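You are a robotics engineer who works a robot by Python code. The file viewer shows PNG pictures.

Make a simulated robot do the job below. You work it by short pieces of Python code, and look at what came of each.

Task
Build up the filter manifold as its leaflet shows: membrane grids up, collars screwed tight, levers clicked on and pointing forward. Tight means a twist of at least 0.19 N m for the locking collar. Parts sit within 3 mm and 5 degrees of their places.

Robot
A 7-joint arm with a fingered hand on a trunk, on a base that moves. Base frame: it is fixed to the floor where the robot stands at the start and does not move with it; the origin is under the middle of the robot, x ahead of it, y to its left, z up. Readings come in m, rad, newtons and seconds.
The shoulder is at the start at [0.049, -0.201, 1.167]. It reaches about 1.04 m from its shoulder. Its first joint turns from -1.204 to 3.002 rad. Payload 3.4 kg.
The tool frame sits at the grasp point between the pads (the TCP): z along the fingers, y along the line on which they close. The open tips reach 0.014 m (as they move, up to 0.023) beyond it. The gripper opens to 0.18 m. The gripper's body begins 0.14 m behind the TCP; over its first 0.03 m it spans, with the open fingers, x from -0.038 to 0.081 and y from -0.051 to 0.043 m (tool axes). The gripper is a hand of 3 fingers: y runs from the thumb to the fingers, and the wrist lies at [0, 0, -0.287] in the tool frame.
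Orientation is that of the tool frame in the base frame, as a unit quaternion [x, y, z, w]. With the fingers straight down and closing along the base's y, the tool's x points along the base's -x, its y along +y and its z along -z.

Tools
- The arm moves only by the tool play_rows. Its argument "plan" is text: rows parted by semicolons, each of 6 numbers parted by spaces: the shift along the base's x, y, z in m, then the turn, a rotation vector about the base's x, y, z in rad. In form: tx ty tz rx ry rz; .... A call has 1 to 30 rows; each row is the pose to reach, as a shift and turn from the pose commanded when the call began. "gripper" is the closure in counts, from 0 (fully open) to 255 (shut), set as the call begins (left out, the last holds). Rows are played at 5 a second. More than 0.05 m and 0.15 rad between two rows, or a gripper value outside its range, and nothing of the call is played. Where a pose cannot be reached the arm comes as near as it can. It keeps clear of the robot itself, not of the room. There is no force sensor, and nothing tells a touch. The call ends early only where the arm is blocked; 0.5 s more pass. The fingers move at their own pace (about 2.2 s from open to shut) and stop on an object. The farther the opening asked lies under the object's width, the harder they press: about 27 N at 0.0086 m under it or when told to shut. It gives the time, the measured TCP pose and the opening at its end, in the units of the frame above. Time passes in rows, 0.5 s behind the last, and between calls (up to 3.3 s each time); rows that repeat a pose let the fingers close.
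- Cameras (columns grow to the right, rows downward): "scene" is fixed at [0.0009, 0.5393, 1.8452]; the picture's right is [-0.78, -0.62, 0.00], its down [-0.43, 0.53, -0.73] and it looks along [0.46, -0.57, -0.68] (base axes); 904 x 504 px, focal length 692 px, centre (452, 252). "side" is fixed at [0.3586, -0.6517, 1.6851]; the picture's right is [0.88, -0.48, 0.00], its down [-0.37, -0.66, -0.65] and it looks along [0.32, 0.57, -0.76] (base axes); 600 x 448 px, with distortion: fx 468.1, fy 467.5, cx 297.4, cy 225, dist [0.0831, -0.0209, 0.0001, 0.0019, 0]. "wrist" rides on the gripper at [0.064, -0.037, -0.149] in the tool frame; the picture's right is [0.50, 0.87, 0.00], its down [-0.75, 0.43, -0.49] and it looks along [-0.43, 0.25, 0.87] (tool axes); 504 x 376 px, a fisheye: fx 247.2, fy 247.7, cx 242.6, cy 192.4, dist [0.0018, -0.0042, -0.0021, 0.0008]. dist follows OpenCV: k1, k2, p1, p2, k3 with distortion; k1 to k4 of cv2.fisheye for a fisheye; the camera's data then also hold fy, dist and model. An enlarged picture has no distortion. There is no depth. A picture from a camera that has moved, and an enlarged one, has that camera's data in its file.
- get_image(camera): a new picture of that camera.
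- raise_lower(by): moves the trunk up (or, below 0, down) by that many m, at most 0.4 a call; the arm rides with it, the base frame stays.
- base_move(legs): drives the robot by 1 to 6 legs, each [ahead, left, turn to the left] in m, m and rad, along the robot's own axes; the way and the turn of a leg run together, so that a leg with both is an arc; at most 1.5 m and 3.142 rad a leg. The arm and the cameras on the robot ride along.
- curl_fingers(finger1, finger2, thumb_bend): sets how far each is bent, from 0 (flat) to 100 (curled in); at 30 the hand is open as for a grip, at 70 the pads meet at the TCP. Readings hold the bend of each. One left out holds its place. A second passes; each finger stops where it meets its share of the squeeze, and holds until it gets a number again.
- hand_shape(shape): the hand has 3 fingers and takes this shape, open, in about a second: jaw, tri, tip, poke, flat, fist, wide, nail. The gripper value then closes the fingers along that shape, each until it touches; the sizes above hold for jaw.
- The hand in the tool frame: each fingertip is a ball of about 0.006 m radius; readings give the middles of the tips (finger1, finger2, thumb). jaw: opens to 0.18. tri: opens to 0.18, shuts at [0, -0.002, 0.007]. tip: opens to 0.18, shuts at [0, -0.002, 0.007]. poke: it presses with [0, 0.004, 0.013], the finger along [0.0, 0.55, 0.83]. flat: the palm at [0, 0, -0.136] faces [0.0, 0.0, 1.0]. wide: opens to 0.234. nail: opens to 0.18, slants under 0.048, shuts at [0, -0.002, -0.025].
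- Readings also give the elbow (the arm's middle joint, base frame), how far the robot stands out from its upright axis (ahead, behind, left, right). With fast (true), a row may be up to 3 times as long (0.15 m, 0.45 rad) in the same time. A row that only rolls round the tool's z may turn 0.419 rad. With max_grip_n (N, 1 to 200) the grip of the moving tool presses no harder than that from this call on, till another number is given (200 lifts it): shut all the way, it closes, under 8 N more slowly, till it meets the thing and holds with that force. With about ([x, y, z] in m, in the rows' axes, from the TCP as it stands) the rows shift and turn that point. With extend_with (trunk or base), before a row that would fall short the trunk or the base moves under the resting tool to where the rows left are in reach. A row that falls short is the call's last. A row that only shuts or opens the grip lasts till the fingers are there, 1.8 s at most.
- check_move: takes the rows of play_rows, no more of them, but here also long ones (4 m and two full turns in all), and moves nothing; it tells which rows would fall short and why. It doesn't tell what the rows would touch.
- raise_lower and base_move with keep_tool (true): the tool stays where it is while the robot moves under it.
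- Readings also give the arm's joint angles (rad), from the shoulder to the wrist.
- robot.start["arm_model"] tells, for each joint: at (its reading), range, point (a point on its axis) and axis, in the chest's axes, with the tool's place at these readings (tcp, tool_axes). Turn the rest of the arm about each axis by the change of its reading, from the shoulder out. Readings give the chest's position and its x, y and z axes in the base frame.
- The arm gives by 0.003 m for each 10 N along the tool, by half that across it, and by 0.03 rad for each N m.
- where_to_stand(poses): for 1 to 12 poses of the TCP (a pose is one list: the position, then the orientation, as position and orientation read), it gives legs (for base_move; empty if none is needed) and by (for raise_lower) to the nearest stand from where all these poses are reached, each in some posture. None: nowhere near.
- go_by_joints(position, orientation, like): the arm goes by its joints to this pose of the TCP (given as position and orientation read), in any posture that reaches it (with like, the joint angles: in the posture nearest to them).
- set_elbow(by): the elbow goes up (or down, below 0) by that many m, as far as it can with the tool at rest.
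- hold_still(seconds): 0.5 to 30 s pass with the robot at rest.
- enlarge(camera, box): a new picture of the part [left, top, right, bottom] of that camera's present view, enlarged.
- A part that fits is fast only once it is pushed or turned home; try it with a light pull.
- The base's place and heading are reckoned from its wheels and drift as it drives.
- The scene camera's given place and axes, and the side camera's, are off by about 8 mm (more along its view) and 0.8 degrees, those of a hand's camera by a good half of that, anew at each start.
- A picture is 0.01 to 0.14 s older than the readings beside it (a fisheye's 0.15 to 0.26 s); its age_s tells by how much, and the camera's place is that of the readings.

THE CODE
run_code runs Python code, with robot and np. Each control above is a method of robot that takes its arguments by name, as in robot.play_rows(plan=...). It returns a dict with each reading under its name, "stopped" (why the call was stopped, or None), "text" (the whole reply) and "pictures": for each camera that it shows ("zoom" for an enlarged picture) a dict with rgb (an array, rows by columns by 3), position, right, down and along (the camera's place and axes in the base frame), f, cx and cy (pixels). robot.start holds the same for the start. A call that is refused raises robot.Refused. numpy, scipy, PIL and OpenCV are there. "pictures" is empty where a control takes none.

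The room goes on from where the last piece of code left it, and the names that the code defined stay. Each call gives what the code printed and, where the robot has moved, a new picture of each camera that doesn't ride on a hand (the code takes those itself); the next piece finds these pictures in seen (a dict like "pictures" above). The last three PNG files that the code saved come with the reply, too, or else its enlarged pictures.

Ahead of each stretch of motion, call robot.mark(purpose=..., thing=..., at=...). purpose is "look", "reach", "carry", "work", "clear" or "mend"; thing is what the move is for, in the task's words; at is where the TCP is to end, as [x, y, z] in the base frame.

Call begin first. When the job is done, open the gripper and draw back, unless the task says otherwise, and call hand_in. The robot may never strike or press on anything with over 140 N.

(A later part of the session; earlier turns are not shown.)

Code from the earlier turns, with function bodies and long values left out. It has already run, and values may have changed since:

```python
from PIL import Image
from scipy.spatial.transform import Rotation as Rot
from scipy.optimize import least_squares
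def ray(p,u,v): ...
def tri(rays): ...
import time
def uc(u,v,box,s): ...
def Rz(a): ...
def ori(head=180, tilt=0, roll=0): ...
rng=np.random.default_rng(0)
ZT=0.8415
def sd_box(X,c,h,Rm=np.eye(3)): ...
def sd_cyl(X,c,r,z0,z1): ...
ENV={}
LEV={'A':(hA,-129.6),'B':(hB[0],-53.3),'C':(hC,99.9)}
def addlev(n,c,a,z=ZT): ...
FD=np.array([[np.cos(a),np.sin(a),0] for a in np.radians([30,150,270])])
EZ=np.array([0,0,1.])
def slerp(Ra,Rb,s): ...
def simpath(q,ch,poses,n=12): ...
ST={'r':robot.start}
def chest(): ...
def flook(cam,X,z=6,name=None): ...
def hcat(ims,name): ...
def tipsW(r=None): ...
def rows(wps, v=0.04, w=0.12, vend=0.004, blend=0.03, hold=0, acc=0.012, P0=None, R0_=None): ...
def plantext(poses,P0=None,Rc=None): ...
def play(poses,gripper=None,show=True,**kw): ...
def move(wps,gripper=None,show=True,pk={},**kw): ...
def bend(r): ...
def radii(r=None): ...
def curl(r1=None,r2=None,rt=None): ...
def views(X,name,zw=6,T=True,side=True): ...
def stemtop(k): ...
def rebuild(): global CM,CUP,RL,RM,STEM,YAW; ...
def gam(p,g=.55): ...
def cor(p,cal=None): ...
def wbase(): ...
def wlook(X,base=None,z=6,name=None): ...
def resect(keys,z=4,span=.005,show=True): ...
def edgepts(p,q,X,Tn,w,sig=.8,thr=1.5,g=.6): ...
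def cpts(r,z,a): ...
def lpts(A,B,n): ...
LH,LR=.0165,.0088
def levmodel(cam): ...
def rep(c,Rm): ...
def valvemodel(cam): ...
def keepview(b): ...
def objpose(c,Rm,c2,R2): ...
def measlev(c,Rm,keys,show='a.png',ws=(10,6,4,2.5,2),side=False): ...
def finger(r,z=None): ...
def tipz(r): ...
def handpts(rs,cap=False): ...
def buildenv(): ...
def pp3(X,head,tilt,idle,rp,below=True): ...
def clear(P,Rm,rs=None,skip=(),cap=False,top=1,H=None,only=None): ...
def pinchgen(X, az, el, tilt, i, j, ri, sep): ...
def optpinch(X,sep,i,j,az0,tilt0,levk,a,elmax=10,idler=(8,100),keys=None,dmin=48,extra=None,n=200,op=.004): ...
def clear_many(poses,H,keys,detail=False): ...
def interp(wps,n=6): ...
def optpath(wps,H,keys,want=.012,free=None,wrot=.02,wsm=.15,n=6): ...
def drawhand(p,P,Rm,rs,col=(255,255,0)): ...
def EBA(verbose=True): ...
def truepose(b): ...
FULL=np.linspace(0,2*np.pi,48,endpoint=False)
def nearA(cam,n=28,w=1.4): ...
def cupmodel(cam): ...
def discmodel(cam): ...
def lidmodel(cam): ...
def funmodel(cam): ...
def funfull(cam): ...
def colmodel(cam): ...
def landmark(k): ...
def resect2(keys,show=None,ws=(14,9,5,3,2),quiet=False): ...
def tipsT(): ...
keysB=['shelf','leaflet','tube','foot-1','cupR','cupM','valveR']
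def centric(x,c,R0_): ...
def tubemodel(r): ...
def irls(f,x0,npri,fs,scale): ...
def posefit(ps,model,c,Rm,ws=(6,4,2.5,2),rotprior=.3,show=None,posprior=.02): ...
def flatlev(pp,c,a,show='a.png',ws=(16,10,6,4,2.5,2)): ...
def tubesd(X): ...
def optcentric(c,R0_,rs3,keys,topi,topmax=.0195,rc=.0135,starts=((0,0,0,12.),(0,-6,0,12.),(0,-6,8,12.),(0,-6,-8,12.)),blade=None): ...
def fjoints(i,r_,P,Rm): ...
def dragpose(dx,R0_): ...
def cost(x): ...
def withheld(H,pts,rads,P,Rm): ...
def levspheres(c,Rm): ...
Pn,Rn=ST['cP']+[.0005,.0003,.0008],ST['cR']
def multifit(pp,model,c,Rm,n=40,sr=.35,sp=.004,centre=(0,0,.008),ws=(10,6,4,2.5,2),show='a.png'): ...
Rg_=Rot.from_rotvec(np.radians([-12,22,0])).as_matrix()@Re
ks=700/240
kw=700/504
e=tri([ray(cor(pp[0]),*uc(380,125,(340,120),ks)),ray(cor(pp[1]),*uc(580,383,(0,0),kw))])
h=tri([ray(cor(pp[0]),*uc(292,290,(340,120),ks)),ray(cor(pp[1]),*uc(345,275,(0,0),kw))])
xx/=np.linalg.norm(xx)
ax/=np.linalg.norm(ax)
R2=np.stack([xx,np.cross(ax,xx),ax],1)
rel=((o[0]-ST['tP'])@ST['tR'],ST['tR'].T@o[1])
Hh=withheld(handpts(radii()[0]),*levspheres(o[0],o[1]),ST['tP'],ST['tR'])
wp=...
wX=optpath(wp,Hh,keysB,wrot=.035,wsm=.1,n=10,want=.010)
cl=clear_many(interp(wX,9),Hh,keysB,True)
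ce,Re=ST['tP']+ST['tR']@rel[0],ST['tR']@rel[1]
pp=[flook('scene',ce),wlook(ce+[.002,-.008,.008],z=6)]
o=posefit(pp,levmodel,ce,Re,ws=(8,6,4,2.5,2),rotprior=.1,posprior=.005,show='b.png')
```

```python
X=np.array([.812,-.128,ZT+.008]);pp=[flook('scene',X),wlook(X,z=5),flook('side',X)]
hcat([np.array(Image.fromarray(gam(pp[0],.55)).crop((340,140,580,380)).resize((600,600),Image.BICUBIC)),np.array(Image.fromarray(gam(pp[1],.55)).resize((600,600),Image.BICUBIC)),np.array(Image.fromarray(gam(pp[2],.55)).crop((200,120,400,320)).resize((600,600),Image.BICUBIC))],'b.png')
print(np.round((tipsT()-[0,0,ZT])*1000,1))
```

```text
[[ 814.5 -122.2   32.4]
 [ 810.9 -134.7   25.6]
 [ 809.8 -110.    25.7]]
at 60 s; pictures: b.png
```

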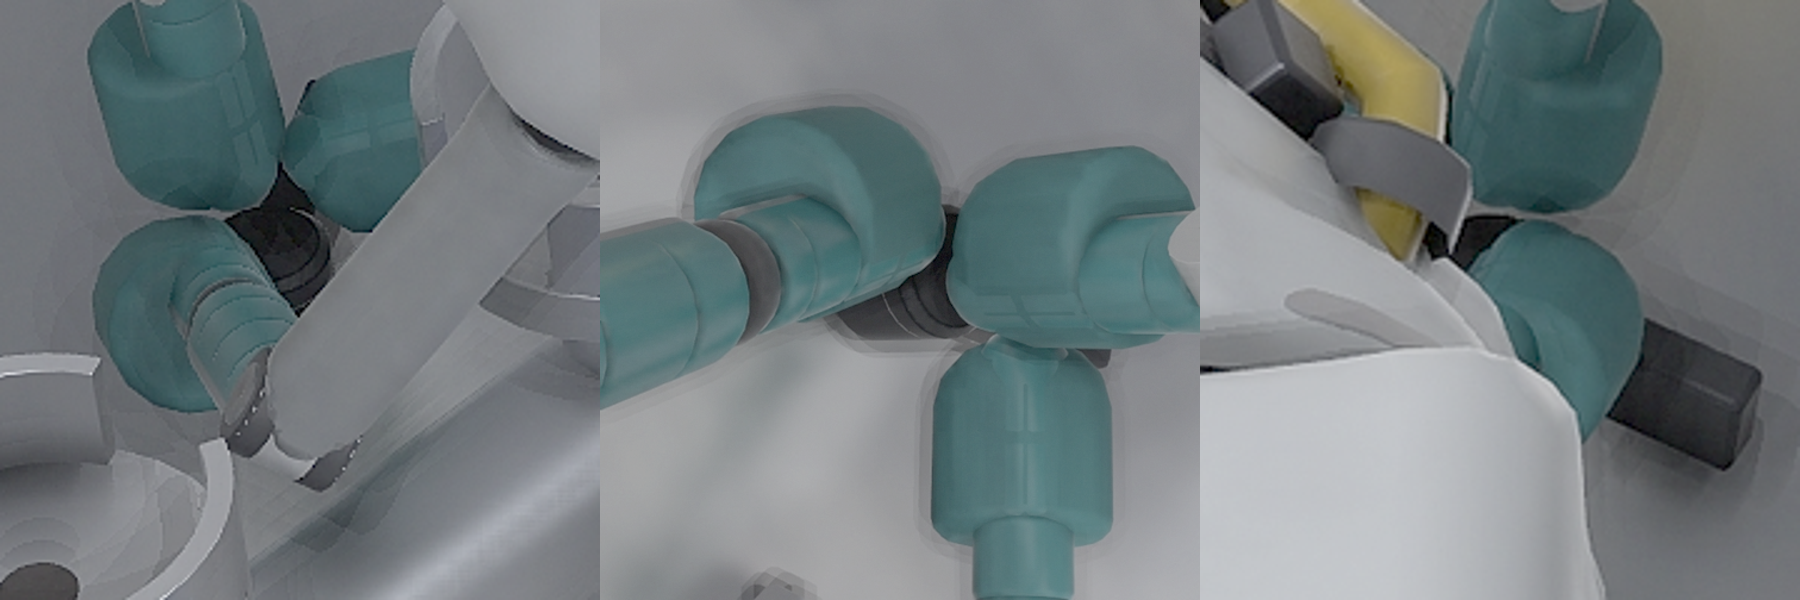

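```python
LEV['B']=flatlev(pp,[.8135,-.1255],-58,ws=(16,10,6,4,2.5,2));hc,aB=LEV['B'];addlev('levB',hc,aB,ZT)
keysD=['table','shelf','leaflet','tube','foot-1','cupR','cupM','valveR','fun1','fun2','levA','lid3']
hubs=[hc[:2],np.array([.806,-.16]),np.array([.79,-.197]),np.array([.763,-.214]),np.array([.737,-.222])]
def dragplan(act,x0,hubs,ang,zt=.0215,keys=keysD,R0_=None,nfev=25,rel=(0,0)):
    n=len(hubs)
    def build(x):
        rs=np.clip(x[:3],.008,.095);tl=FD[act]*rs[act]+EZ*.0075;w=[]
        for i in range(n):
            Rm=Rot.from_rotvec(x[3+3*i:6+3*i]).as_matrix()@R0_;w.append((np.array([hubs[i][0]+rel[0],hubs[i][1]+rel[1],ZT+zt])-Rm@tl,Rm))
        return rs,w
    def f(x):
        rs,w=build(x);H=handpts(rs);ps=interp(w,3);D=clear_many(ps,H,keys).min(2);oth=np.array([nn[:2]!='f%d'%act for nn in H[2]]);tipi=[H[2].index('f%dc'%i)+5 for i in range(3) if i!=act]
        dl=[];dt=[]
        for (P,Rm),hb in zip(w,hubs):
            X=H[0]@Rm.T+P;c=np.array([*hb,ZT]);d=np.minimum(sd_cyl(X,c,.0088,ZT,ZT+.0165),sd_box(X,c+Rz(ang)@[.02,0,.007],np.array([.0155,.008,.007]),Rz(ang)))-H[1]
            dl.append(d[oth].min());dt.append(X[tipi,2].min()-ZT)
        return np.r_[(np.maximum(0,.014-D)**2/.014*2).ravel(),np.maximum(0,.007-np.array(dl))*3,np.maximum(0,.012-np.array(dt))*3,.02*np.diff(x[3:].reshape(-1,3),axis=0).ravel(),(x[:3]-rs)*5]
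    s=least_squares(f,x0,x_scale=np.r_[[.005]*3,[.03]*3*n],max_nfev=nfev);rs,w=build(s.x);cl=clear_many(interp(w,3),handpts(rs),keys,True)
    return s.cost,rs,w,cl
t0=time.time();RES=[]
for act,az,tilt,r0 in ((0,45,20,[.05,.01,.01]),(0,60,25,[.06,.01,.02]),(0,30,12,[.07,.03,.03]),(2,75,28,[.01,.01,.055]),(2,55,20,[.01,.01,.06])):
    R0_=ori(180,tilt,{0:60,2:180}[act]-az);print(np.round(R0_@FD[act],2),end=' ')
    c_,rs,w,cl=dragplan(act,np.r_[r0,np.zeros(15)],hubs,aB,R0_=R0_);RES.append((c_,act,rs,w));print(act,round(c_*1e6),np.round(rs,3),[np.round(r_[:,2],2).tolist() for _,r_ in w[::2]],min(cl),cl[0],round(time.time()-t0))
```

```text
c [ 0.8148 -0.1263  0.8498] yaw -64.6 tilt(axis xy deg) [0. 0.] (114, 0.54)
[0.66 0.71 0.24] 0 67 [0.064 0.056 0.023] [[0.43, -0.15, -0.89], [0.16, -0.05, -0.99], [0.12, -0.05, -0.99]] (9.7, 'shelf', 'f1a') (9.7, 'shelf', 'f1a') 4
[0.45 0.87 0.21] 0 9591 [0.047 0.02  0.008] [[0.4, 0.04, -0.91], [0.44, -0.11, -0.89], [0.72, -0.07, -0.69]] (-6.6, 'fun1', 'f2b') (4.8, 'tube', 'f2b') 8
[0.85 0.5  0.18] 0 0 [0.095 0.056 0.06 ] [[0.07, -0.46, -0.88], [0.07, -0.46, -0.88], [0.07, -0.46, -0.89]] (13.7, 'valveR', 'f2b') (13.7, 'valveR', 'f2b') 11
[0.23 0.97 0.12] 2 424 [0.008 0.008 0.046] [[0.5, 0.01, -0.87], [0.48, 0.3, -0.82], [0.66, 0.22, -0.72]] (4.4, 'fun1', 'f1a') (8.9, 'cupR', 'f2a') 15
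[0.54 0.82 0.2 ] 2 515 [0.061 0.008 0.032] [[0.51, 0.16, -0.85], [0.47, -0.21, -0.86], [0.48, -0.39, -0.79]] (3.3, 'fun1', 'f1c') (4.6, 'foot-1', 'f1c') 19
at 60 s; pictures: a.png
```

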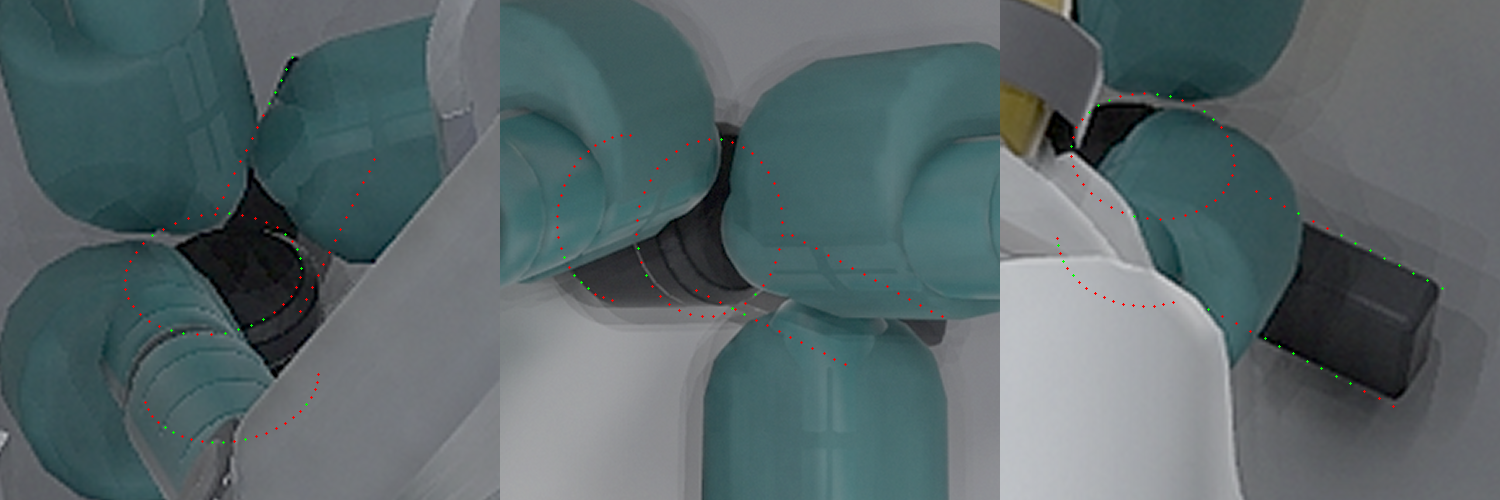

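```python
RO=[.096]*3;HO=handpts(RO);tl=FD[0]*.096+EZ*.0074
def dragconst(x,hubs,zt=.0215):
    Rm=ori(x[0],x[1],0);f=Rm@FD[0];best=None
    # roll so that finger1 points to azimuth x[2]
    for roll in np.arange(-180,180,.5):
        v=Rm@Rz(roll)@FD[0];e=abs((np.degrees(np.arctan2(v[1],v[0]))-x[2]+180)%360-180)
        if best is None or e<best[0]: best=(e,roll)
    Rm=Rm@Rz(best[1]);return [(np.array([*h,ZT+zt])-Rm@tl,Rm) for h in hubs]
out=[]
for head in (70,85,100,115):
    for tilt in (14,18,22,26):
        for az in (25,33,41,49):
            w=dragconst((head,tilt,az),hubs);cl=clear_many(interp(w,3),HO,keysD,True);out.append((min(cl),head,tilt,az))
out.sort(reverse=True)
for t in (14,18,22,26): print([o for o in out if o[2]==t][:2])
```

```text
[((14.6, 'shelf', 'f0a'), 115, 14, 41), ((12.8, 'table', 'f2c'), 115, 14, 33)]
[((16.3, 'table', 'f2c'), 115, 18, 41), ((12.8, 'shelf', 'f0a'), 100, 18, 33)]
[((14.9, 'shelf', 'f0a'), 100, 22, 33), ((13.9, 'table', 'f2c'), 115, 22, 41)]
[((16.1, 'valveR', 'f2b'), 100, 26, 33), ((12.2, 'shelf', 'f0a'), 100, 26, 41)]
at 60 s; pictures: none, as the robot has not moved
```

```python
wD=dragconst((115,18,41),hubs);RD=wD[0][1];SOFT=[]
def tp(x,y,z): return (np.array([x,y,z])-RD@tl,RD)
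allk=[k for k in ENV]
pre=tp(hc[0],hc[1],ZT+.031)
wp=[tp(.745,-.165,1.0),tp(.76,-.165,.95),tp(.772,-.16,.91),tp(.795,-.142,.89),pre]
wI=optpath(wp,HO,allk,wrot=.08,wsm=.15,n=6,want=.014)
for p,r_ in wI: print(np.round(p,4),np.round(np.degrees(Rot.from_matrix(r_@RD.T).as_rotvec()),1))
cl=clear_many(interp(wI,6),HO,allk,True);print(cl[::2],min(cl))
mid=(np.array([.715,-.175,1.03]),slerp(wX[-1][1],RD,.35))
pa=rows(wX[2:]+[mid],v=.02,w=.08,acc=.006,blend=.008,vend=.02);print(len(pa),min(clear_many(pa,handpts(radii()[0]),allk,True)))
pb=rows(wI,v=.025,w=.12,acc=.025,blend=.02,P0=mid[0],R0_=mid[1]);print(len(pb),min(clear_many(pb,HO,allk,True)))
print(robot.check_move(plan=plantext(wX[2:]+[mid]+wI+wD))['text'])
q=np.array(ST['r']['joint angles']);simpath(q,chest(),[('mid',*mid),('I',*wI[0]),('pre',*pre),('end',*wD[-1])])
```

```text
[ 0.6721 -0.2259  1.0157] [0. 0. 0.]
[ 0.6885 -0.2162  0.9852] [-0. -0.  0.]
[ 0.7053 -0.2065  0.955 ] [-0. -0.  0.]
[ 0.7229 -0.1969  0.9254] [-0. -0.  0.]
[ 0.7419 -0.1873  0.8966] [0. 0. 0.]
[(38.3, 'shelf', 'f0c'), (34.6, 'shelf', 'f0c'), (30.2, 'cupR', 'f0c'), (23.3, 'cupR', 'f0c'), (19.7, 'cupR', 'f0c'), (19.2, 'cupR', 'f0c'), (19.5, 'shelf', 'f0b'), (17.9, 'shelf', 'f0b'), (15.8, 'shelf', 'f0b'), (13.5, 'shelf', 'f0a'), (13.2, 'shelf', 'f0a'), (13.3, 'shelf', 'f0a'), (8.9, 'levB', 'f0c')] (8.9, 'levB', 'f0c')
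14 (3.9, 'cupR', 'f1c')
13 (8.9, 'levB', 'f0c')
every row is in reach
fingertips at the last pose, as now bent (base frame): [[0.665, -0.283, 0.882], [0.669, -0.298, 0.884], [0.651, -0.281, 0.877]]
   mid [ 2.09  0.75 -1.68  1.93 -1.74  1.49 -1.16] 0.0 [ 0.46 -0.49  1.28]
   I [ 2.09  0.67 -1.76  1.7  -1.51  1.77 -1.84] 0.0 [ 0.48 -0.47  1.28]
   pre [ 1.9   0.5  -1.83  1.48 -1.64  1.59 -1.87] 0.0 [ 0.52 -0.41  1.23]
   end [ 1.94  0.81 -1.87  1.83 -1.69  1.59 -1.83] 0.0 [ 0.46 -0.51  1.23]
at 60 s; pictures: scene, side
```

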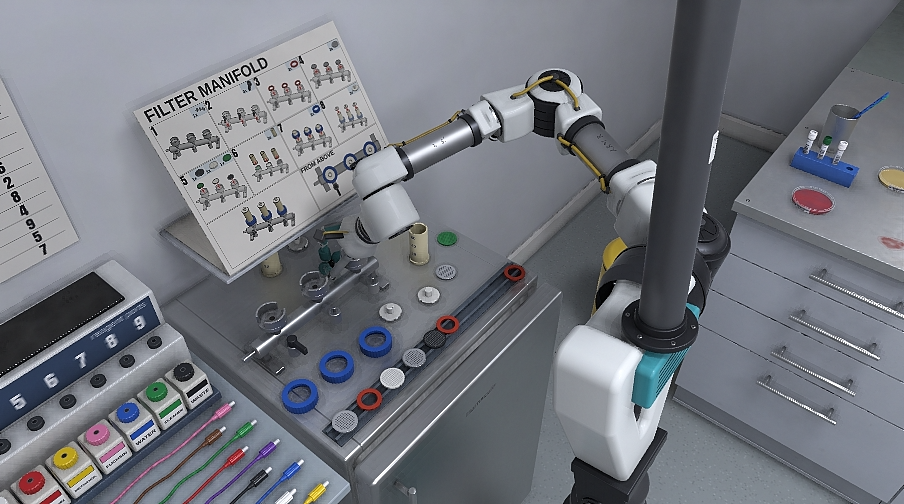

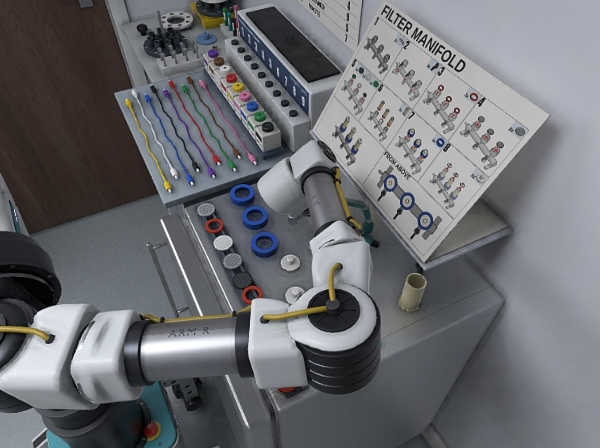

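```python
import inspect, time
a=robot.get_image(camera='scene')['pictures']['scene'];b=robot.get_image(camera='side')['pictures']['side'];c=robot.get_image(camera='wrist')['pictures']['wrist']
Image.fromarray(a['rgb']).save('a.png');Image.fromarray(b['rgb']).resize((1200,896)).save('b.png');Image.fromarray(c['rgb']).resize((1008,752)).save('c.png')
print(list(ENV.keys()))
print([ (np.round(p,3),) for p,_ in wI]);print([np.round(p,3) for p,_ in wD]); print(hubs)
```

```text
['table', 'shelf', 'leaflet', 'wall', 'tube', 'foot-1', 'foot1', 'cupL', 'valveL', 'cupM', 'valveM', 'cupR', 'valveR', 'fun1', 'fun2', 'fun3', 'col1', 'col2', 'col3', 'lid1', 'lid2', 'lid3', 'gas1', 'gas2', 'gas3', 'sup1', 'sup2', 'white', 'black', 'green', 'sup3', 'levA', 'levL', 'levB']
[(array([ 0.672, -0.226,  1.016]),), (array([ 0.688, -0.216,  0.985]),), (array([ 0.705, -0.207,  0.955]),), (array([ 0.723, -0.197,  0.925]),), (array([ 0.742, -0.187,  0.897]),)]
[array([ 0.742, -0.187,  0.887]), array([ 0.733, -0.221,  0.887]), array([ 0.717, -0.258,  0.887]), array([ 0.69 , -0.275,  0.887]), array([ 0.664, -0.283,  0.887])]
[array([ 0.8148, -0.1263]), array([ 0.806, -0.16 ]), array([ 0.79 , -0.197]), array([ 0.763, -0.214]), array([ 0.737, -0.222])]
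at 60 s; pictures: a.png, b.png, c.png
```

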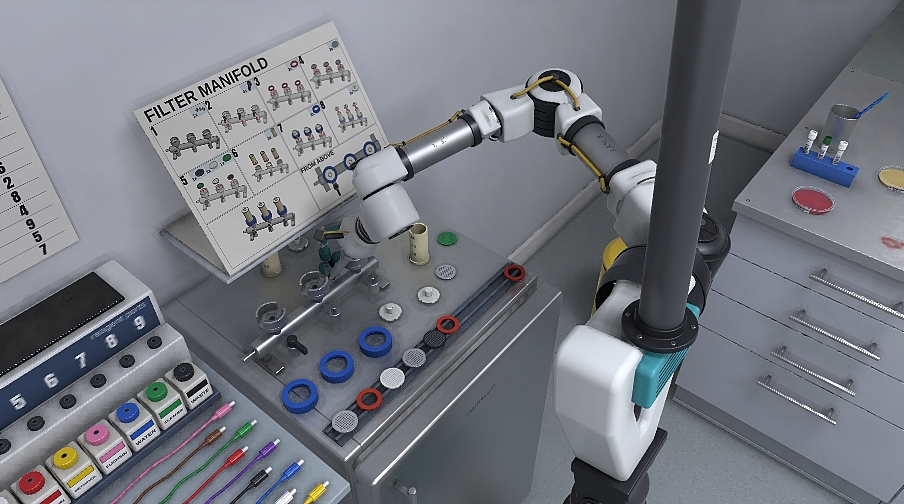

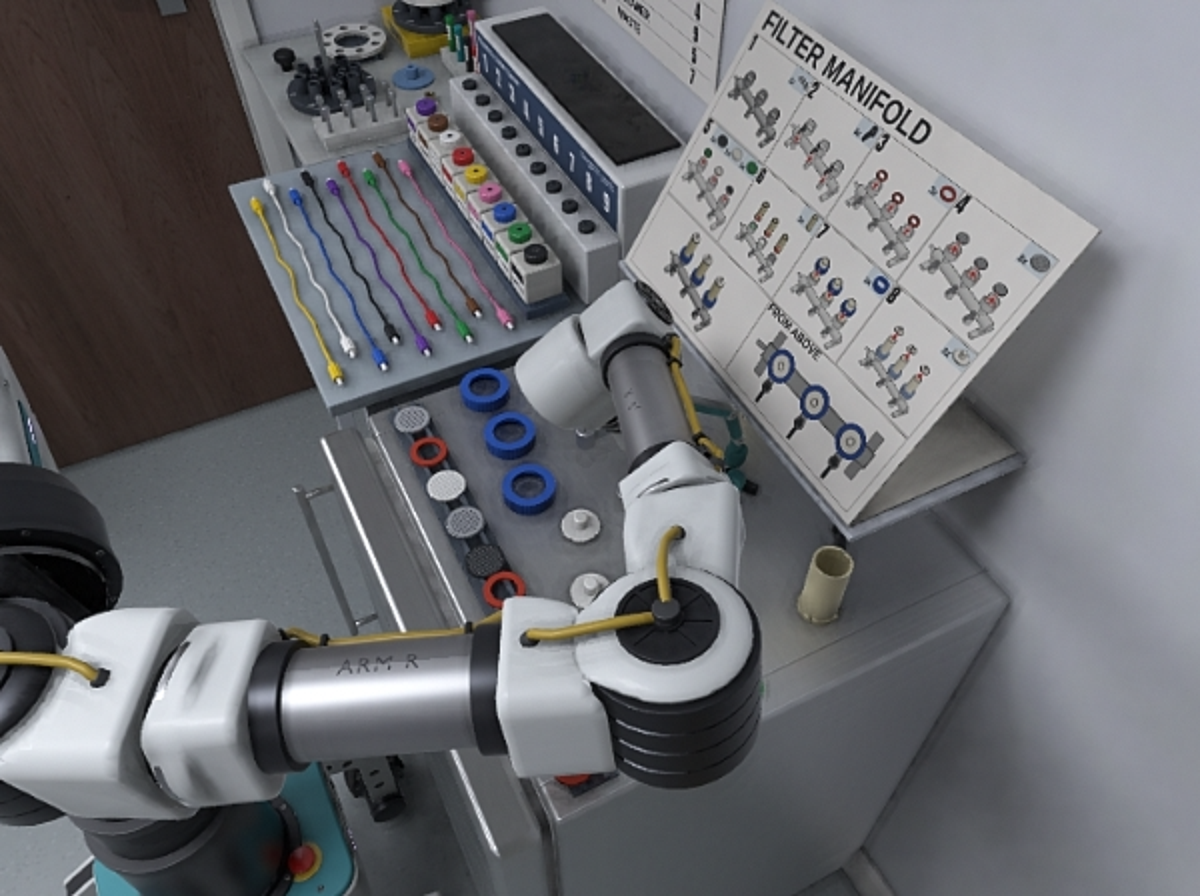

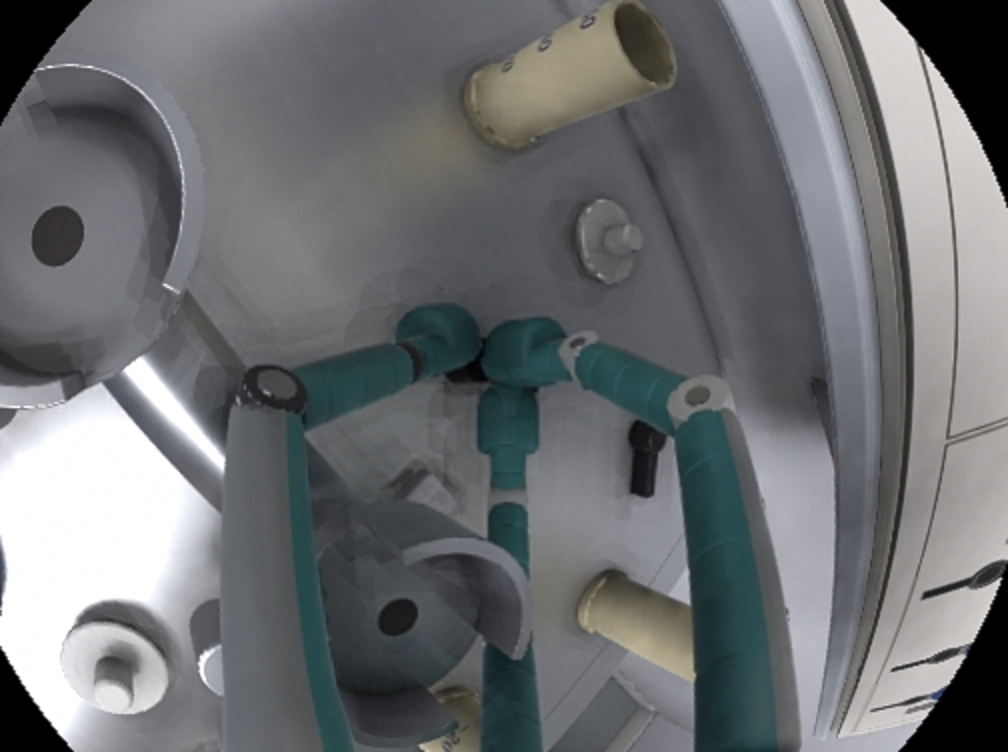

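```python
keys=[k for k in ENV if k not in ('levB',)]
print([np.round(p,3).tolist() for p,_ in pa])
for rs in ([.001,.014,.014],[.04]*3,[.096]*3):
    print(rs,clear_many(pa+pb,handpts(rs),keys,True))
```

```text
[[0.806, -0.122, 0.89], [0.797, -0.121, 0.898], [0.786, -0.121, 0.91], [0.778, -0.121, 0.926], [0.776, -0.121, 0.943], [0.77, -0.122, 0.961], [0.763, -0.124, 0.978], [0.754, -0.137, 0.989], [0.746, -0.149, 0.999], [0.739, -0.155, 1.006], [0.733, -0.16, 1.012], [0.727, -0.165, 1.018], [0.721, -0.17, 1.024], [0.715, -0.175, 1.03]]
[0.001, 0.014, 0.014] [(6.6, 'tube', 'f2b'), (6.1, 'tube', 'f2b'), (7.8, 'tube', 'f2b'), (6.7, 'cupR', 'f1b'), (6.1, 'cupR', 'f1b'), (3.9, 'cupR', 'f1c'), (12.3, 'shelf', 'f0b'), (21.3, 'shelf', 'f0c'), (30.0, 'shelf', 'f0c'), (36.2, 'shelf', 'f0c'), (42.6, 'shelf', 'f0c'), (49.4, 'shelf', 'f0c'), (56.4, 'shelf', 'f0c'), (63.6, 'shelf', 'f0c'), (67.9, 'shelf', 'f0c'), (70.1, 'shelf', 'f0b'), (72.5, 'shelf', 'f0b'), (75.9, 'shelf', 'f0b'), (76.7, 'fun1', 'f2c'), (71.1, 'fun1', 'f0c'), (56.1, 'fun1', 'f0c'), (38.6, 'fun1', 'f1c'), (27.2, 'fun1', 'f1c'), (17.9, 'cupR', 'f0b'), (9.9, 'cupR', 'f0b'), (4.9, 'tube', 'f2c'), (2.2, 'tube', 'f2c')]
[0.04, 0.04, 0.04] [(-5.6, 'shelf', 'f0a'), (-8.0, 'shelf', 'f0a'), (-6.0, 'shelf', 'f0b'), (-8.2, 'shelf', 'f0b'), (-11.6, 'shelf', 'f0b'), (-7.4, 'shelf', 'f0c'), (-7.1, 'shelf', 'f0c'), (-1.9, 'shelf', 'f0c'), (9.4, 'shelf', 'f0c'), (16.5, 'shelf', 'f0c'), (23.0, 'shelf', 'f0c'), (29.6, 'shelf', 'f0c'), (36.2, 'shelf', 'f0c'), (42.9, 'shelf', 'f0c'), (45.0, 'shelf', 'f0c'), (48.8, 'shelf', 'f0c'), (54.3, 'shelf', 'f0c'), (60.2, 'shelf', 'f0c'), (64.5, 'shelf', 'f0b'), (65.6, 'shelf', 'f0b'), (55.9, 'shelf', 'f0b'), (38.3, 'cupR', 'f0c'), (22.4, 'cupR', 'f0c'), (12.3, 'cupR', 'f0b'), (13.8, 'tube', 'f0c'),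 (8.3, 'tube', 'f2c'), (6.7, 'tube', 'f2c')]
[0.096, 0.096, 0.096] [(-10.5, 'tube', 'f2b'), (-14.5, 'tube', 'f2b'), (-16.5, 'tube', 'f2b'), (-20.5, 'leaflet', 'f0b'), (-23.7, 'leaflet', 'f0c'), (-23.1, 'leaflet', 'f0c'), (-23.2, 'leaflet', 'f0c'), (-14.0, 'leaflet', 'f0c'), (-5.6, 'leaflet', 'f0c'), (-1.2, 'leaflet', 'f0c'), (2.7, 'leaflet', 'f0c'), (6.8, 'leaflet', 'f0c'), (11.2, 'leaflet', 'f0c'), (15.8, 'leaflet', 'f0c'), (15.9, 'leaflet', 'f0c'), (16.6, 'leaflet', 'f0c'), (18.2, 'leaflet', 'f0c'), (19.1, 'shelf', 'f0c'), (25.7, 'shelf', 'f0c'), (34.0, 'shelf', 'f0c'), (31.5, 'cupR', 'f0c'), (20.0, 'cupR', 'f0c'), (19.5, 'shelf', 'f0b'), (16.1, 'shelf', 'f0b'), (13.2, 'shelf', 'f0a'), (13.1, 'shelf', 'f0a'), (13.2, 'shelf', 'f0a')]
at 60 s; pictures: none, as the robot has not moved
```

```python
robot.mark(purpose='mend',thing='lever that slipped from the pinch under the shelf',at=[float(v) for v in pre[0]])
play(pa[:10])
play(pa[10:]+pb+[pb[-1]]*2,gripper=0,max_grip_n=200)
print(radii(),tipsW())
resect2(['cupR','cupM','fub2','fub3','lid3','levA','lid1'],show='c.png')
X=np.array([hc[0],hc[1],ZT+.012]);ps=views(X,'b.png',zw=5)
Image.fromarray(wbase()['rgb']).resize((1008,752)).save('a.png')
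```

```text
t 62.9 stop None P [ 0.7391 -0.1551  1.0073] open 0.0005 bend [72.0, 66.0, 66.0] q [2.03, 0.72, -1.68, 2.03, -1.99, 1.44, -0.76] | err mm [-0.1 -0.2  1.5] deg [ 0.19  0.09 -0.06]
t 67.0 stop None P [ 0.7416 -0.1864  0.8966] open 0.1798 bend [30.0, 30.0, 29.0] q [1.91, 0.49, -1.83, 1.48, -1.63, 1.6, -1.86] | err mm [-0.3  0.9  0. ] deg [-0.01  0.13 -0.14]
(array([0.0957, 0.0955, 0.0958]), array([0.0084, 0.0076, 0.0067])) [[ 0.8148 -0.1264  0.8799]
 [ 0.7609 -0.2777  0.9181]
 [ 0.6528 -0.161   0.8701]]
resect ['cupR 58/68', 'fub2 15/28', 'fub3 28/28', 'lid3 38/48', 'levA 68/89', 'lid1 42/48'] true-cmd mm [ 1.7  1.9 -1.1] deg [0.12 0.09 0.03] true-read [ 2.   1.1 -1.2]
at 67 s; pictures: scene, side, c.png, b.png, a.png
```

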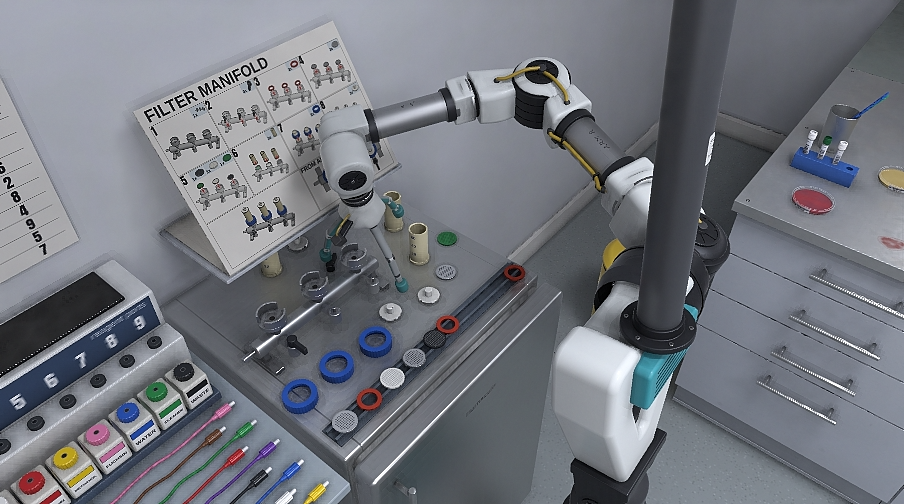

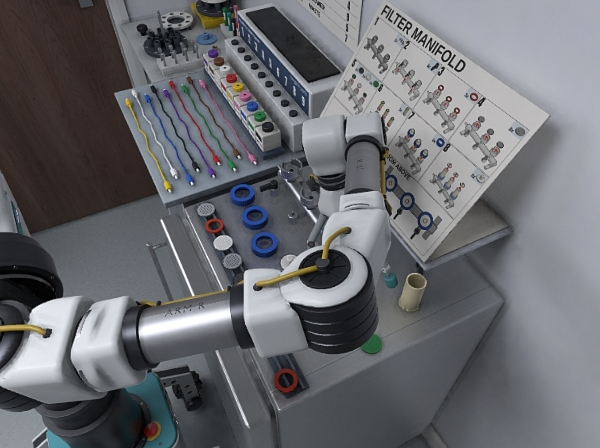

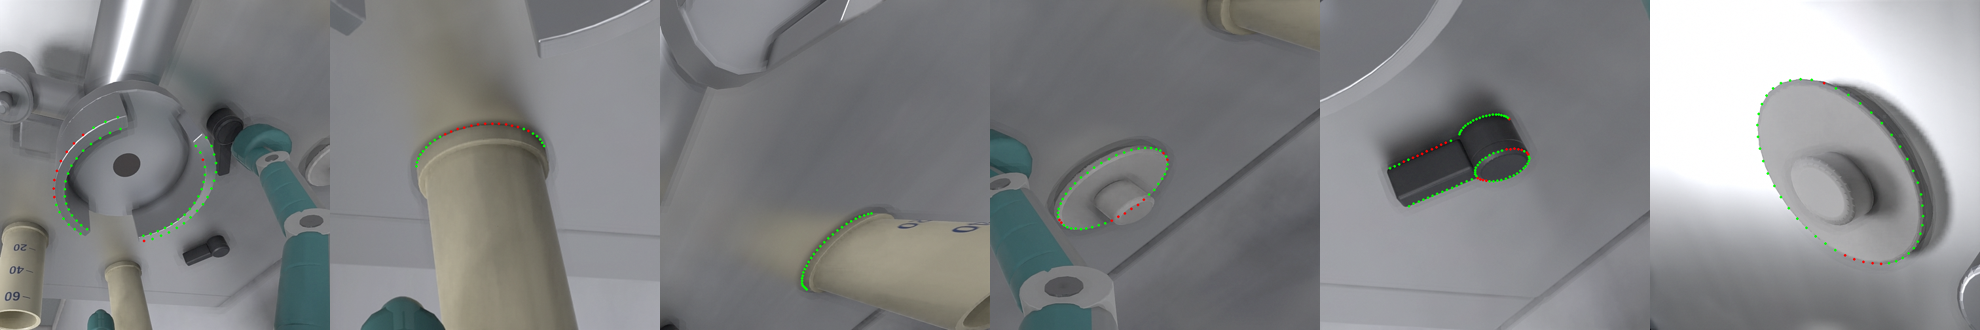

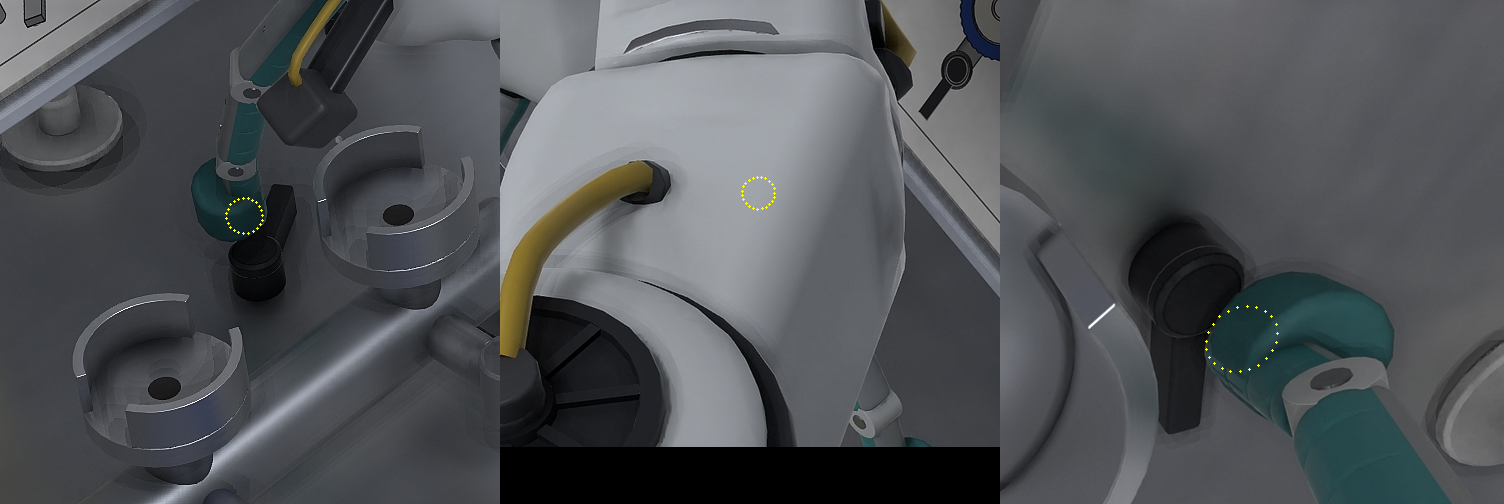

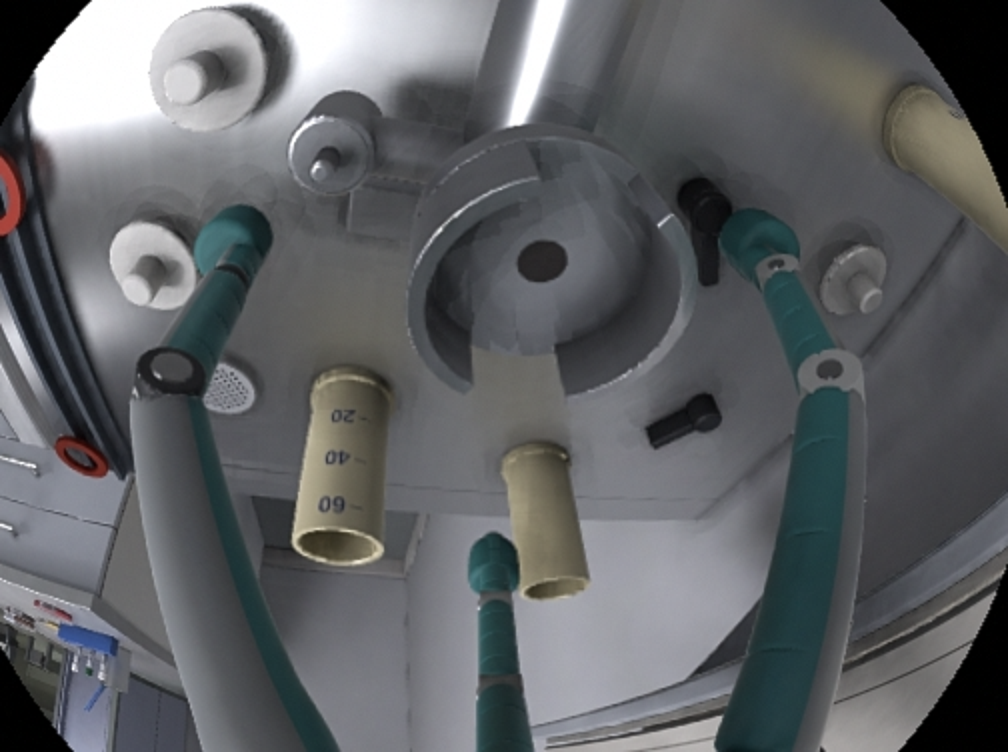

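```python
X=np.array([hc[0],hc[1],ZT+.008]);pp=[wlook(X,z=6),flook('scene',X)]
hc,aB=flatlev(pp,hc,aB,show='a.png');print(hc,aB,LH)
print(tipsT(),ST['r']['fingertips'],tl)
Hh=handpts([.096]*3)
print(clear_many(interp(wD,3),Hh,keys,True))
```

```text
c [ 0.8121 -0.1258  0.8499] yaw -60.3 tilt(axis xy deg) [-0. -0.] (156, 0.88)
[ 0.8121 -0.1258  0.8664] -60.2982463116411 0.0165
[[ 0.8166 -0.1251  0.8789]
 [ 0.7631 -0.2766  0.9168]
 [ 0.6548 -0.1601  0.869 ]] [[0.0827, 0.0482, 0.0084], [-0.0824, 0.0482, 0.0076], [0.0004, -0.0958, 0.0067]] [0.0831 0.048  0.0074]
[(16.3, 'table', 'f2c'), (16.3, 'table', 'f2c'), (16.3, 'table', 'f2c'), (16.1, 'lid2', 'f2c'), (15.6, 'lid2', 'f2c'), (16.3, 'table', 'f2c'), (5.6, 'sup3', 'f2c'), (1.3, 'sup3', 'f2c'), (1.0, 'sup3', 'f2c'), (1.0, 'sup3', 'f2c'), (3.4, 'sup3', 'f2c'), (9.6, 'sup3', 'f2c'), (16.3, 'table', 'f2c')]
at 67 s; pictures: a.png
```

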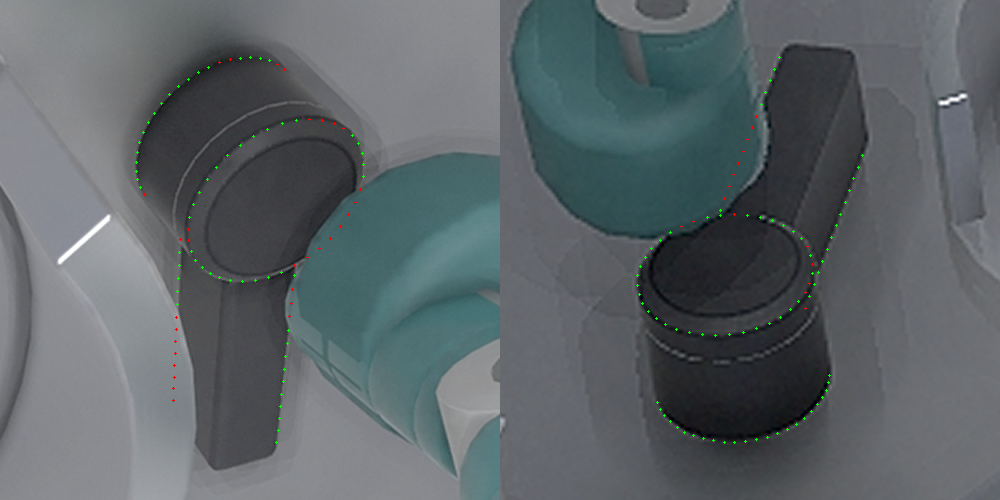

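```python
off=ST['tP']-ST['cP'];print(off)
hubs2=[hc[:2],np.array([.805,-.16]),np.array([.79,-.197]),np.array([.763,-.214]),np.array([.737,-.222])]
tl=np.array(ST['r']['fingertips'][0])*[1,1,0]+[0,0,.008]
Hh=handpts([.096]*3)
oth=np.array([not n.startswith('f0') for n in Hh[2]]);Ho=(Hh[0],Hh[1],Hh[2])
def bld(x):
    w=[]
    for i,h in enumerate(hubs2):
        Rm=Rot.from_rotvec(x[3*i:3*i+3]).as_matrix()@RD;w.append((np.array([h[0],h[1],ZT+.021])-Rm@tl,Rm))
    return w
def f(x):
    w=bld(x);ps=interp(w,3);D=clear_many(ps,Hh,keys).min(2)
    tz=np.array([(Rm@np.array(ST['r']['fingertips'][2])+P)[2]-ZT for P,Rm in ps])
    return np.r_[(np.maximum(0,.014-D)**2/.014*2).ravel(),np.maximum(0,.02-tz)*1,.05*np.diff(x.reshape(-1,3),axis=0).ravel(),.02*x[:3]]
s=least_squares(f,np.zeros(15),x_scale=.03,max_nfev=30);wD2=bld(s.x);print(np.degrees(s.x.reshape(-1,3)).round(1));print(clear_many(interp(wD2,3),Hh,keys,True))
print([np.round((Rm@np.array(ST['r']['fingertips'][2])+P),3) for P,Rm in wD2])
```

```text
[ 0.0017  0.0019 -0.0011]
[[-0.7  3.2 -0.2]
 [-0.8  3.6 -0.2]
 [-0.8  3.9 -0.2]
 [-0.9  4.1 -0.2]
 [-0.9  4.1 -0.2]]
[(13.9, 'shelf', 'f0a'), (15.5, 'shelf', 'f0a'), (17.1, 'shelf', 'f0a'), (16.6, 'lid2', 'f2c'), (16.8, 'lid2', 'f2c'), (20.7, 'lid2', 'f2c'), (15.2, 'sup3', 'f2c'), (13.0, 'sup3', 'f2c'), (13.0, 'sup3', 'f2c'), (13.2, 'sup3', 'f2c'), (14.5, 'sup3', 'f2c'), (18.2, 'sup3', 'f2c'), (23.9, 'sup3', 'f2c')]
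[array([ 0.65, -0.16,  0.87]), array([ 0.643, -0.195,  0.871]), array([ 0.628, -0.232,  0.872]), array([ 0.601, -0.249,  0.873]), array([ 0.575, -0.257,  0.873])]
at 67 s; pictures: none, as the robot has not moved
```

```python
wc=[(P-off+np.array([0.0003,.002,0]),Rm) for P,Rm in wD2]
robot.mark(purpose='work',thing='lever (draw it out from under the shelf)',at=[float(v) for v in wc[-1][0]])
ps_=rows([(wc[0][0]+[0,0,.004],wc[0][1]),wc[0]],v=.005,acc=.003,vend=.002,blend=.002,hold=1)
ps_+=rows([wc[1]],v=.01,acc=.003,P0=wc[0][0],R0_=wc[0][1],hold=2)
print(len(ps_));play(ps_)
print(radii(),tipsW())
resect2(['cupR','fub2','fub3','lid3','levA','lid1','lid2','fun1'])
print(tipsT())
X=np.array([hubs2[1][0],hubs2[1][1],ZT+.012]);ps=views(X,'b.png',zw=5)
```

```text
12
t 69.4 stop None P [ 0.7313 -0.2182  0.8932] open 0.1798 bend [30.0, 30.0, 29.0] q [1.91, 0.55, -1.84, 1.49, -1.61, 1.63, -1.92] | err mm [-0.3  1.5 -0.2] deg [ 0.17 -0.27  0.06]
(array([0.0957, 0.0955, 0.0958]), array([0.0084, 0.0076, 0.0067])) [[ 0.8034 -0.1584  0.8719]
 [ 0.7518 -0.3093  0.9146]
 [ 0.6412 -0.1931  0.8714]]
resect ['cupR 61/68', 'fub2 19/28', 'lid3 40/48', 'levA 74/88', 'lid2 41/48', 'fun1 47/48'] true-cmd mm [ 1.1  1.2 -0.1] deg [ 0.36 -0.28  0.25] true-read [ 1.4 -0.3  0.2]
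[[ 0.8046 -0.1584  0.8722]
 [ 0.7535 -0.3096  0.9144]
 [ 0.6426 -0.1936  0.8717]]
at 69 s; pictures: scene, side, b.png
```

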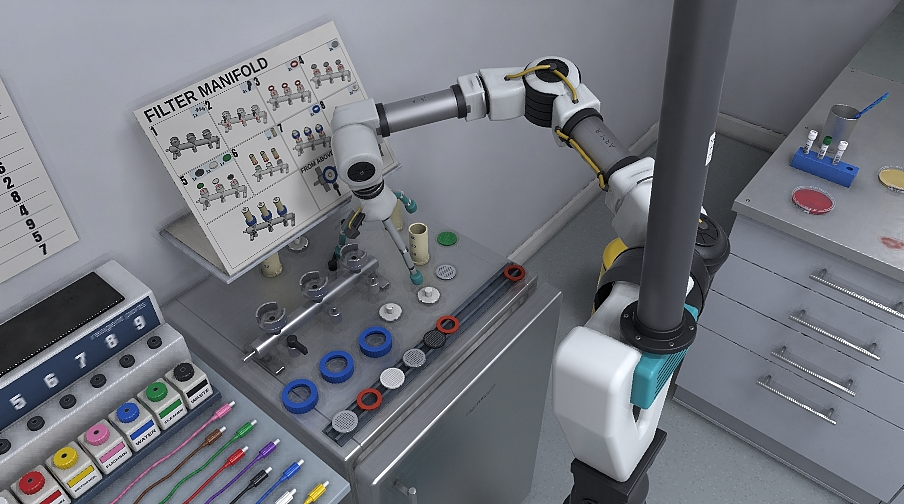

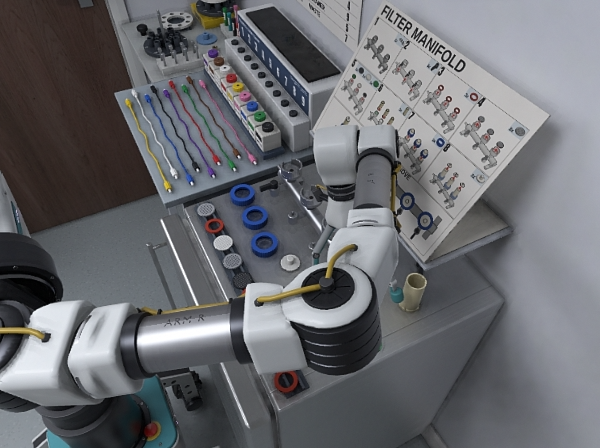

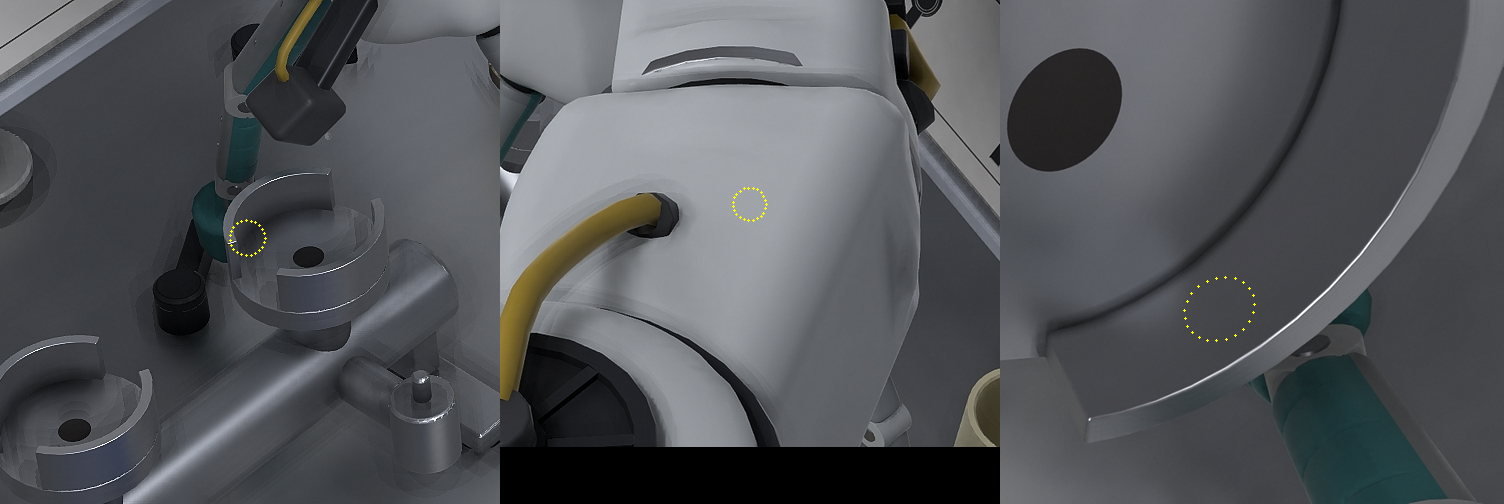

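```python
X=np.array([hc[0],hc[1],ZT+.008]);pp=[flook('scene',X)]
hc2,aB2=flatlev(pp,hc,aB,show='a.png');print(hc2,aB2)
print(ST['r']['text'])
```

```text
c [ 0.8111 -0.1316  0.8499] yaw -58.0 tilt(axis xy deg) [-0.  0.] (90, 0.88)
[ 0.8111 -0.1316  0.8664] -57.976789987838266
t: 69.4
position: [0.7313, -0.2182, 0.8932]
orientation: [0.798, 0.584, -0.056, 0.141]
opening: 0.1798
shape: jaw
bend: [30.0, 30.0, 29.0]
fingertips: [[0.0827, 0.0482, 0.0084], [-0.0824, 0.0482, 0.0076], [0.0004, -0.0958, 0.0067]]
joint angles: [1.909, 0.545, -1.84, 1.487, -1.607, 1.628, -1.922]
elbow: [0.5161, -0.4285, 1.2264]
joints allow a turn about the tool's z of: [4.887, -1.047]
trunk travel left (down, up): [-0.266, 0.276]
robot x, y, heading: [0.1246, -0.0561, 0.003]
stands out: [0.69, 0.284, 0.265, 0.459]
chest position: [0.1613, -0.0567, 1.156]
chest axes: [[0.9937, 0.0015, -0.1121], [-0.0011, 1.0, 0.0035], [0.1121, -0.0033, 0.9937]]
at 69 s; pictures: a.png
```

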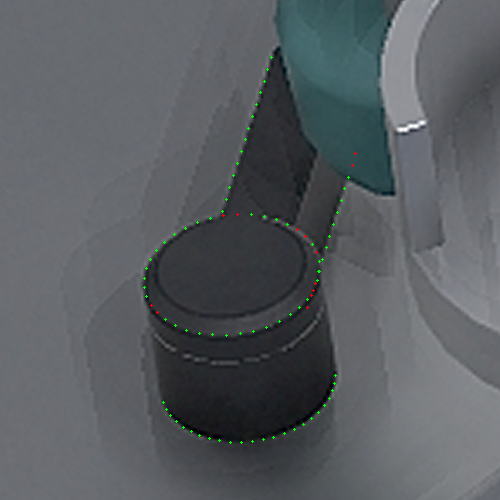

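```python
hc,aB=hc2,aB2
off=np.array([.0013,.0015,-.0003])
hubs2[0]=hc[:2];wD2=bld(s.x)
wc=[(P-off+np.array([0.0003,.0015,-.0025]),Rm) for P,Rm in wD2]
robot.mark(purpose='mend',thing='lever (the fingertip slid off, press it again)',at=[float(v) for v in wc[0][0]])
ps_=rows([(ST['cP']+[0,0,.005],ST['cR']),(wc[0][0]+[0,0,.008],wc[0][1]),wc[0]],v=.012,acc=.005,vend=.002,blend=.005,hold=1)
play(ps_);print(radii(),tipsW())
robot.mark(purpose='work',thing='lever (draw it out from under the shelf)',at=[float(v) for v in wc[-1][0]])
ps_=rows([wc[1],wc[2]],v=.012,acc=.003,hold=2)
print(len(ps_));play(ps_)
print(radii(),tipsW())
resect2(['cupR','fub2','fub3','lid3','levA','lid1','lid2','fun1'])
print(tipsT())
X=np.array([hubs2[2][0],hubs2[2][1],ZT+.012]);ps=views(X,'b.png',zw=5)
```

```text
t 70.9 stop None P [ 0.738  -0.1915  0.8917] open 0.1798 bend [30.0, 30.0, 29.0] q [1.89, 0.48, -1.83, 1.44, -1.6, 1.63, -1.9] | err mm [0.  0.  2.1] deg [ 0.29 -0.18  0.09]
(array([0.0962, 0.0955, 0.0958]), array([0.008 , 0.0076, 0.0067])) [[ 0.8107 -0.1313  0.8713]
 [ 0.7585 -0.2826  0.9128]
 [ 0.648  -0.1664  0.8696]]
11
t 73.2 stop None P [ 0.7174 -0.2558  0.8922] open 0.1797 bend [30.0, 30.0, 29.0] q [1.92, 0.65, -1.84, 1.57, -1.63, 1.62, -1.94] | err mm [0.3 0.9 1.6] deg [ 0.56 -0.65  0.26]
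(array([0.0969, 0.0955, 0.0958]), array([0.008 , 0.0076, 0.0067])) [[ 0.7893 -0.1939  0.8711]
 [ 0.7382 -0.3469  0.9131]
 [ 0.6272 -0.2308  0.8705]]
resect ['fub2 21/28', 'lid3 46/48', 'levA 29/86', 'lid2 46/48', 'fun1 47/48'] true-cmd mm [0.9 1.3 1. ] deg [ 0.77 -0.52  0.5 ] true-read [ 0.6  0.4 -0.5]
[[ 0.7896 -0.1932  0.8707]
 [ 0.7392 -0.3466  0.9122]
 [ 0.6277 -0.2308  0.8703]]
at 73 s; pictures: scene, side, b.png
```

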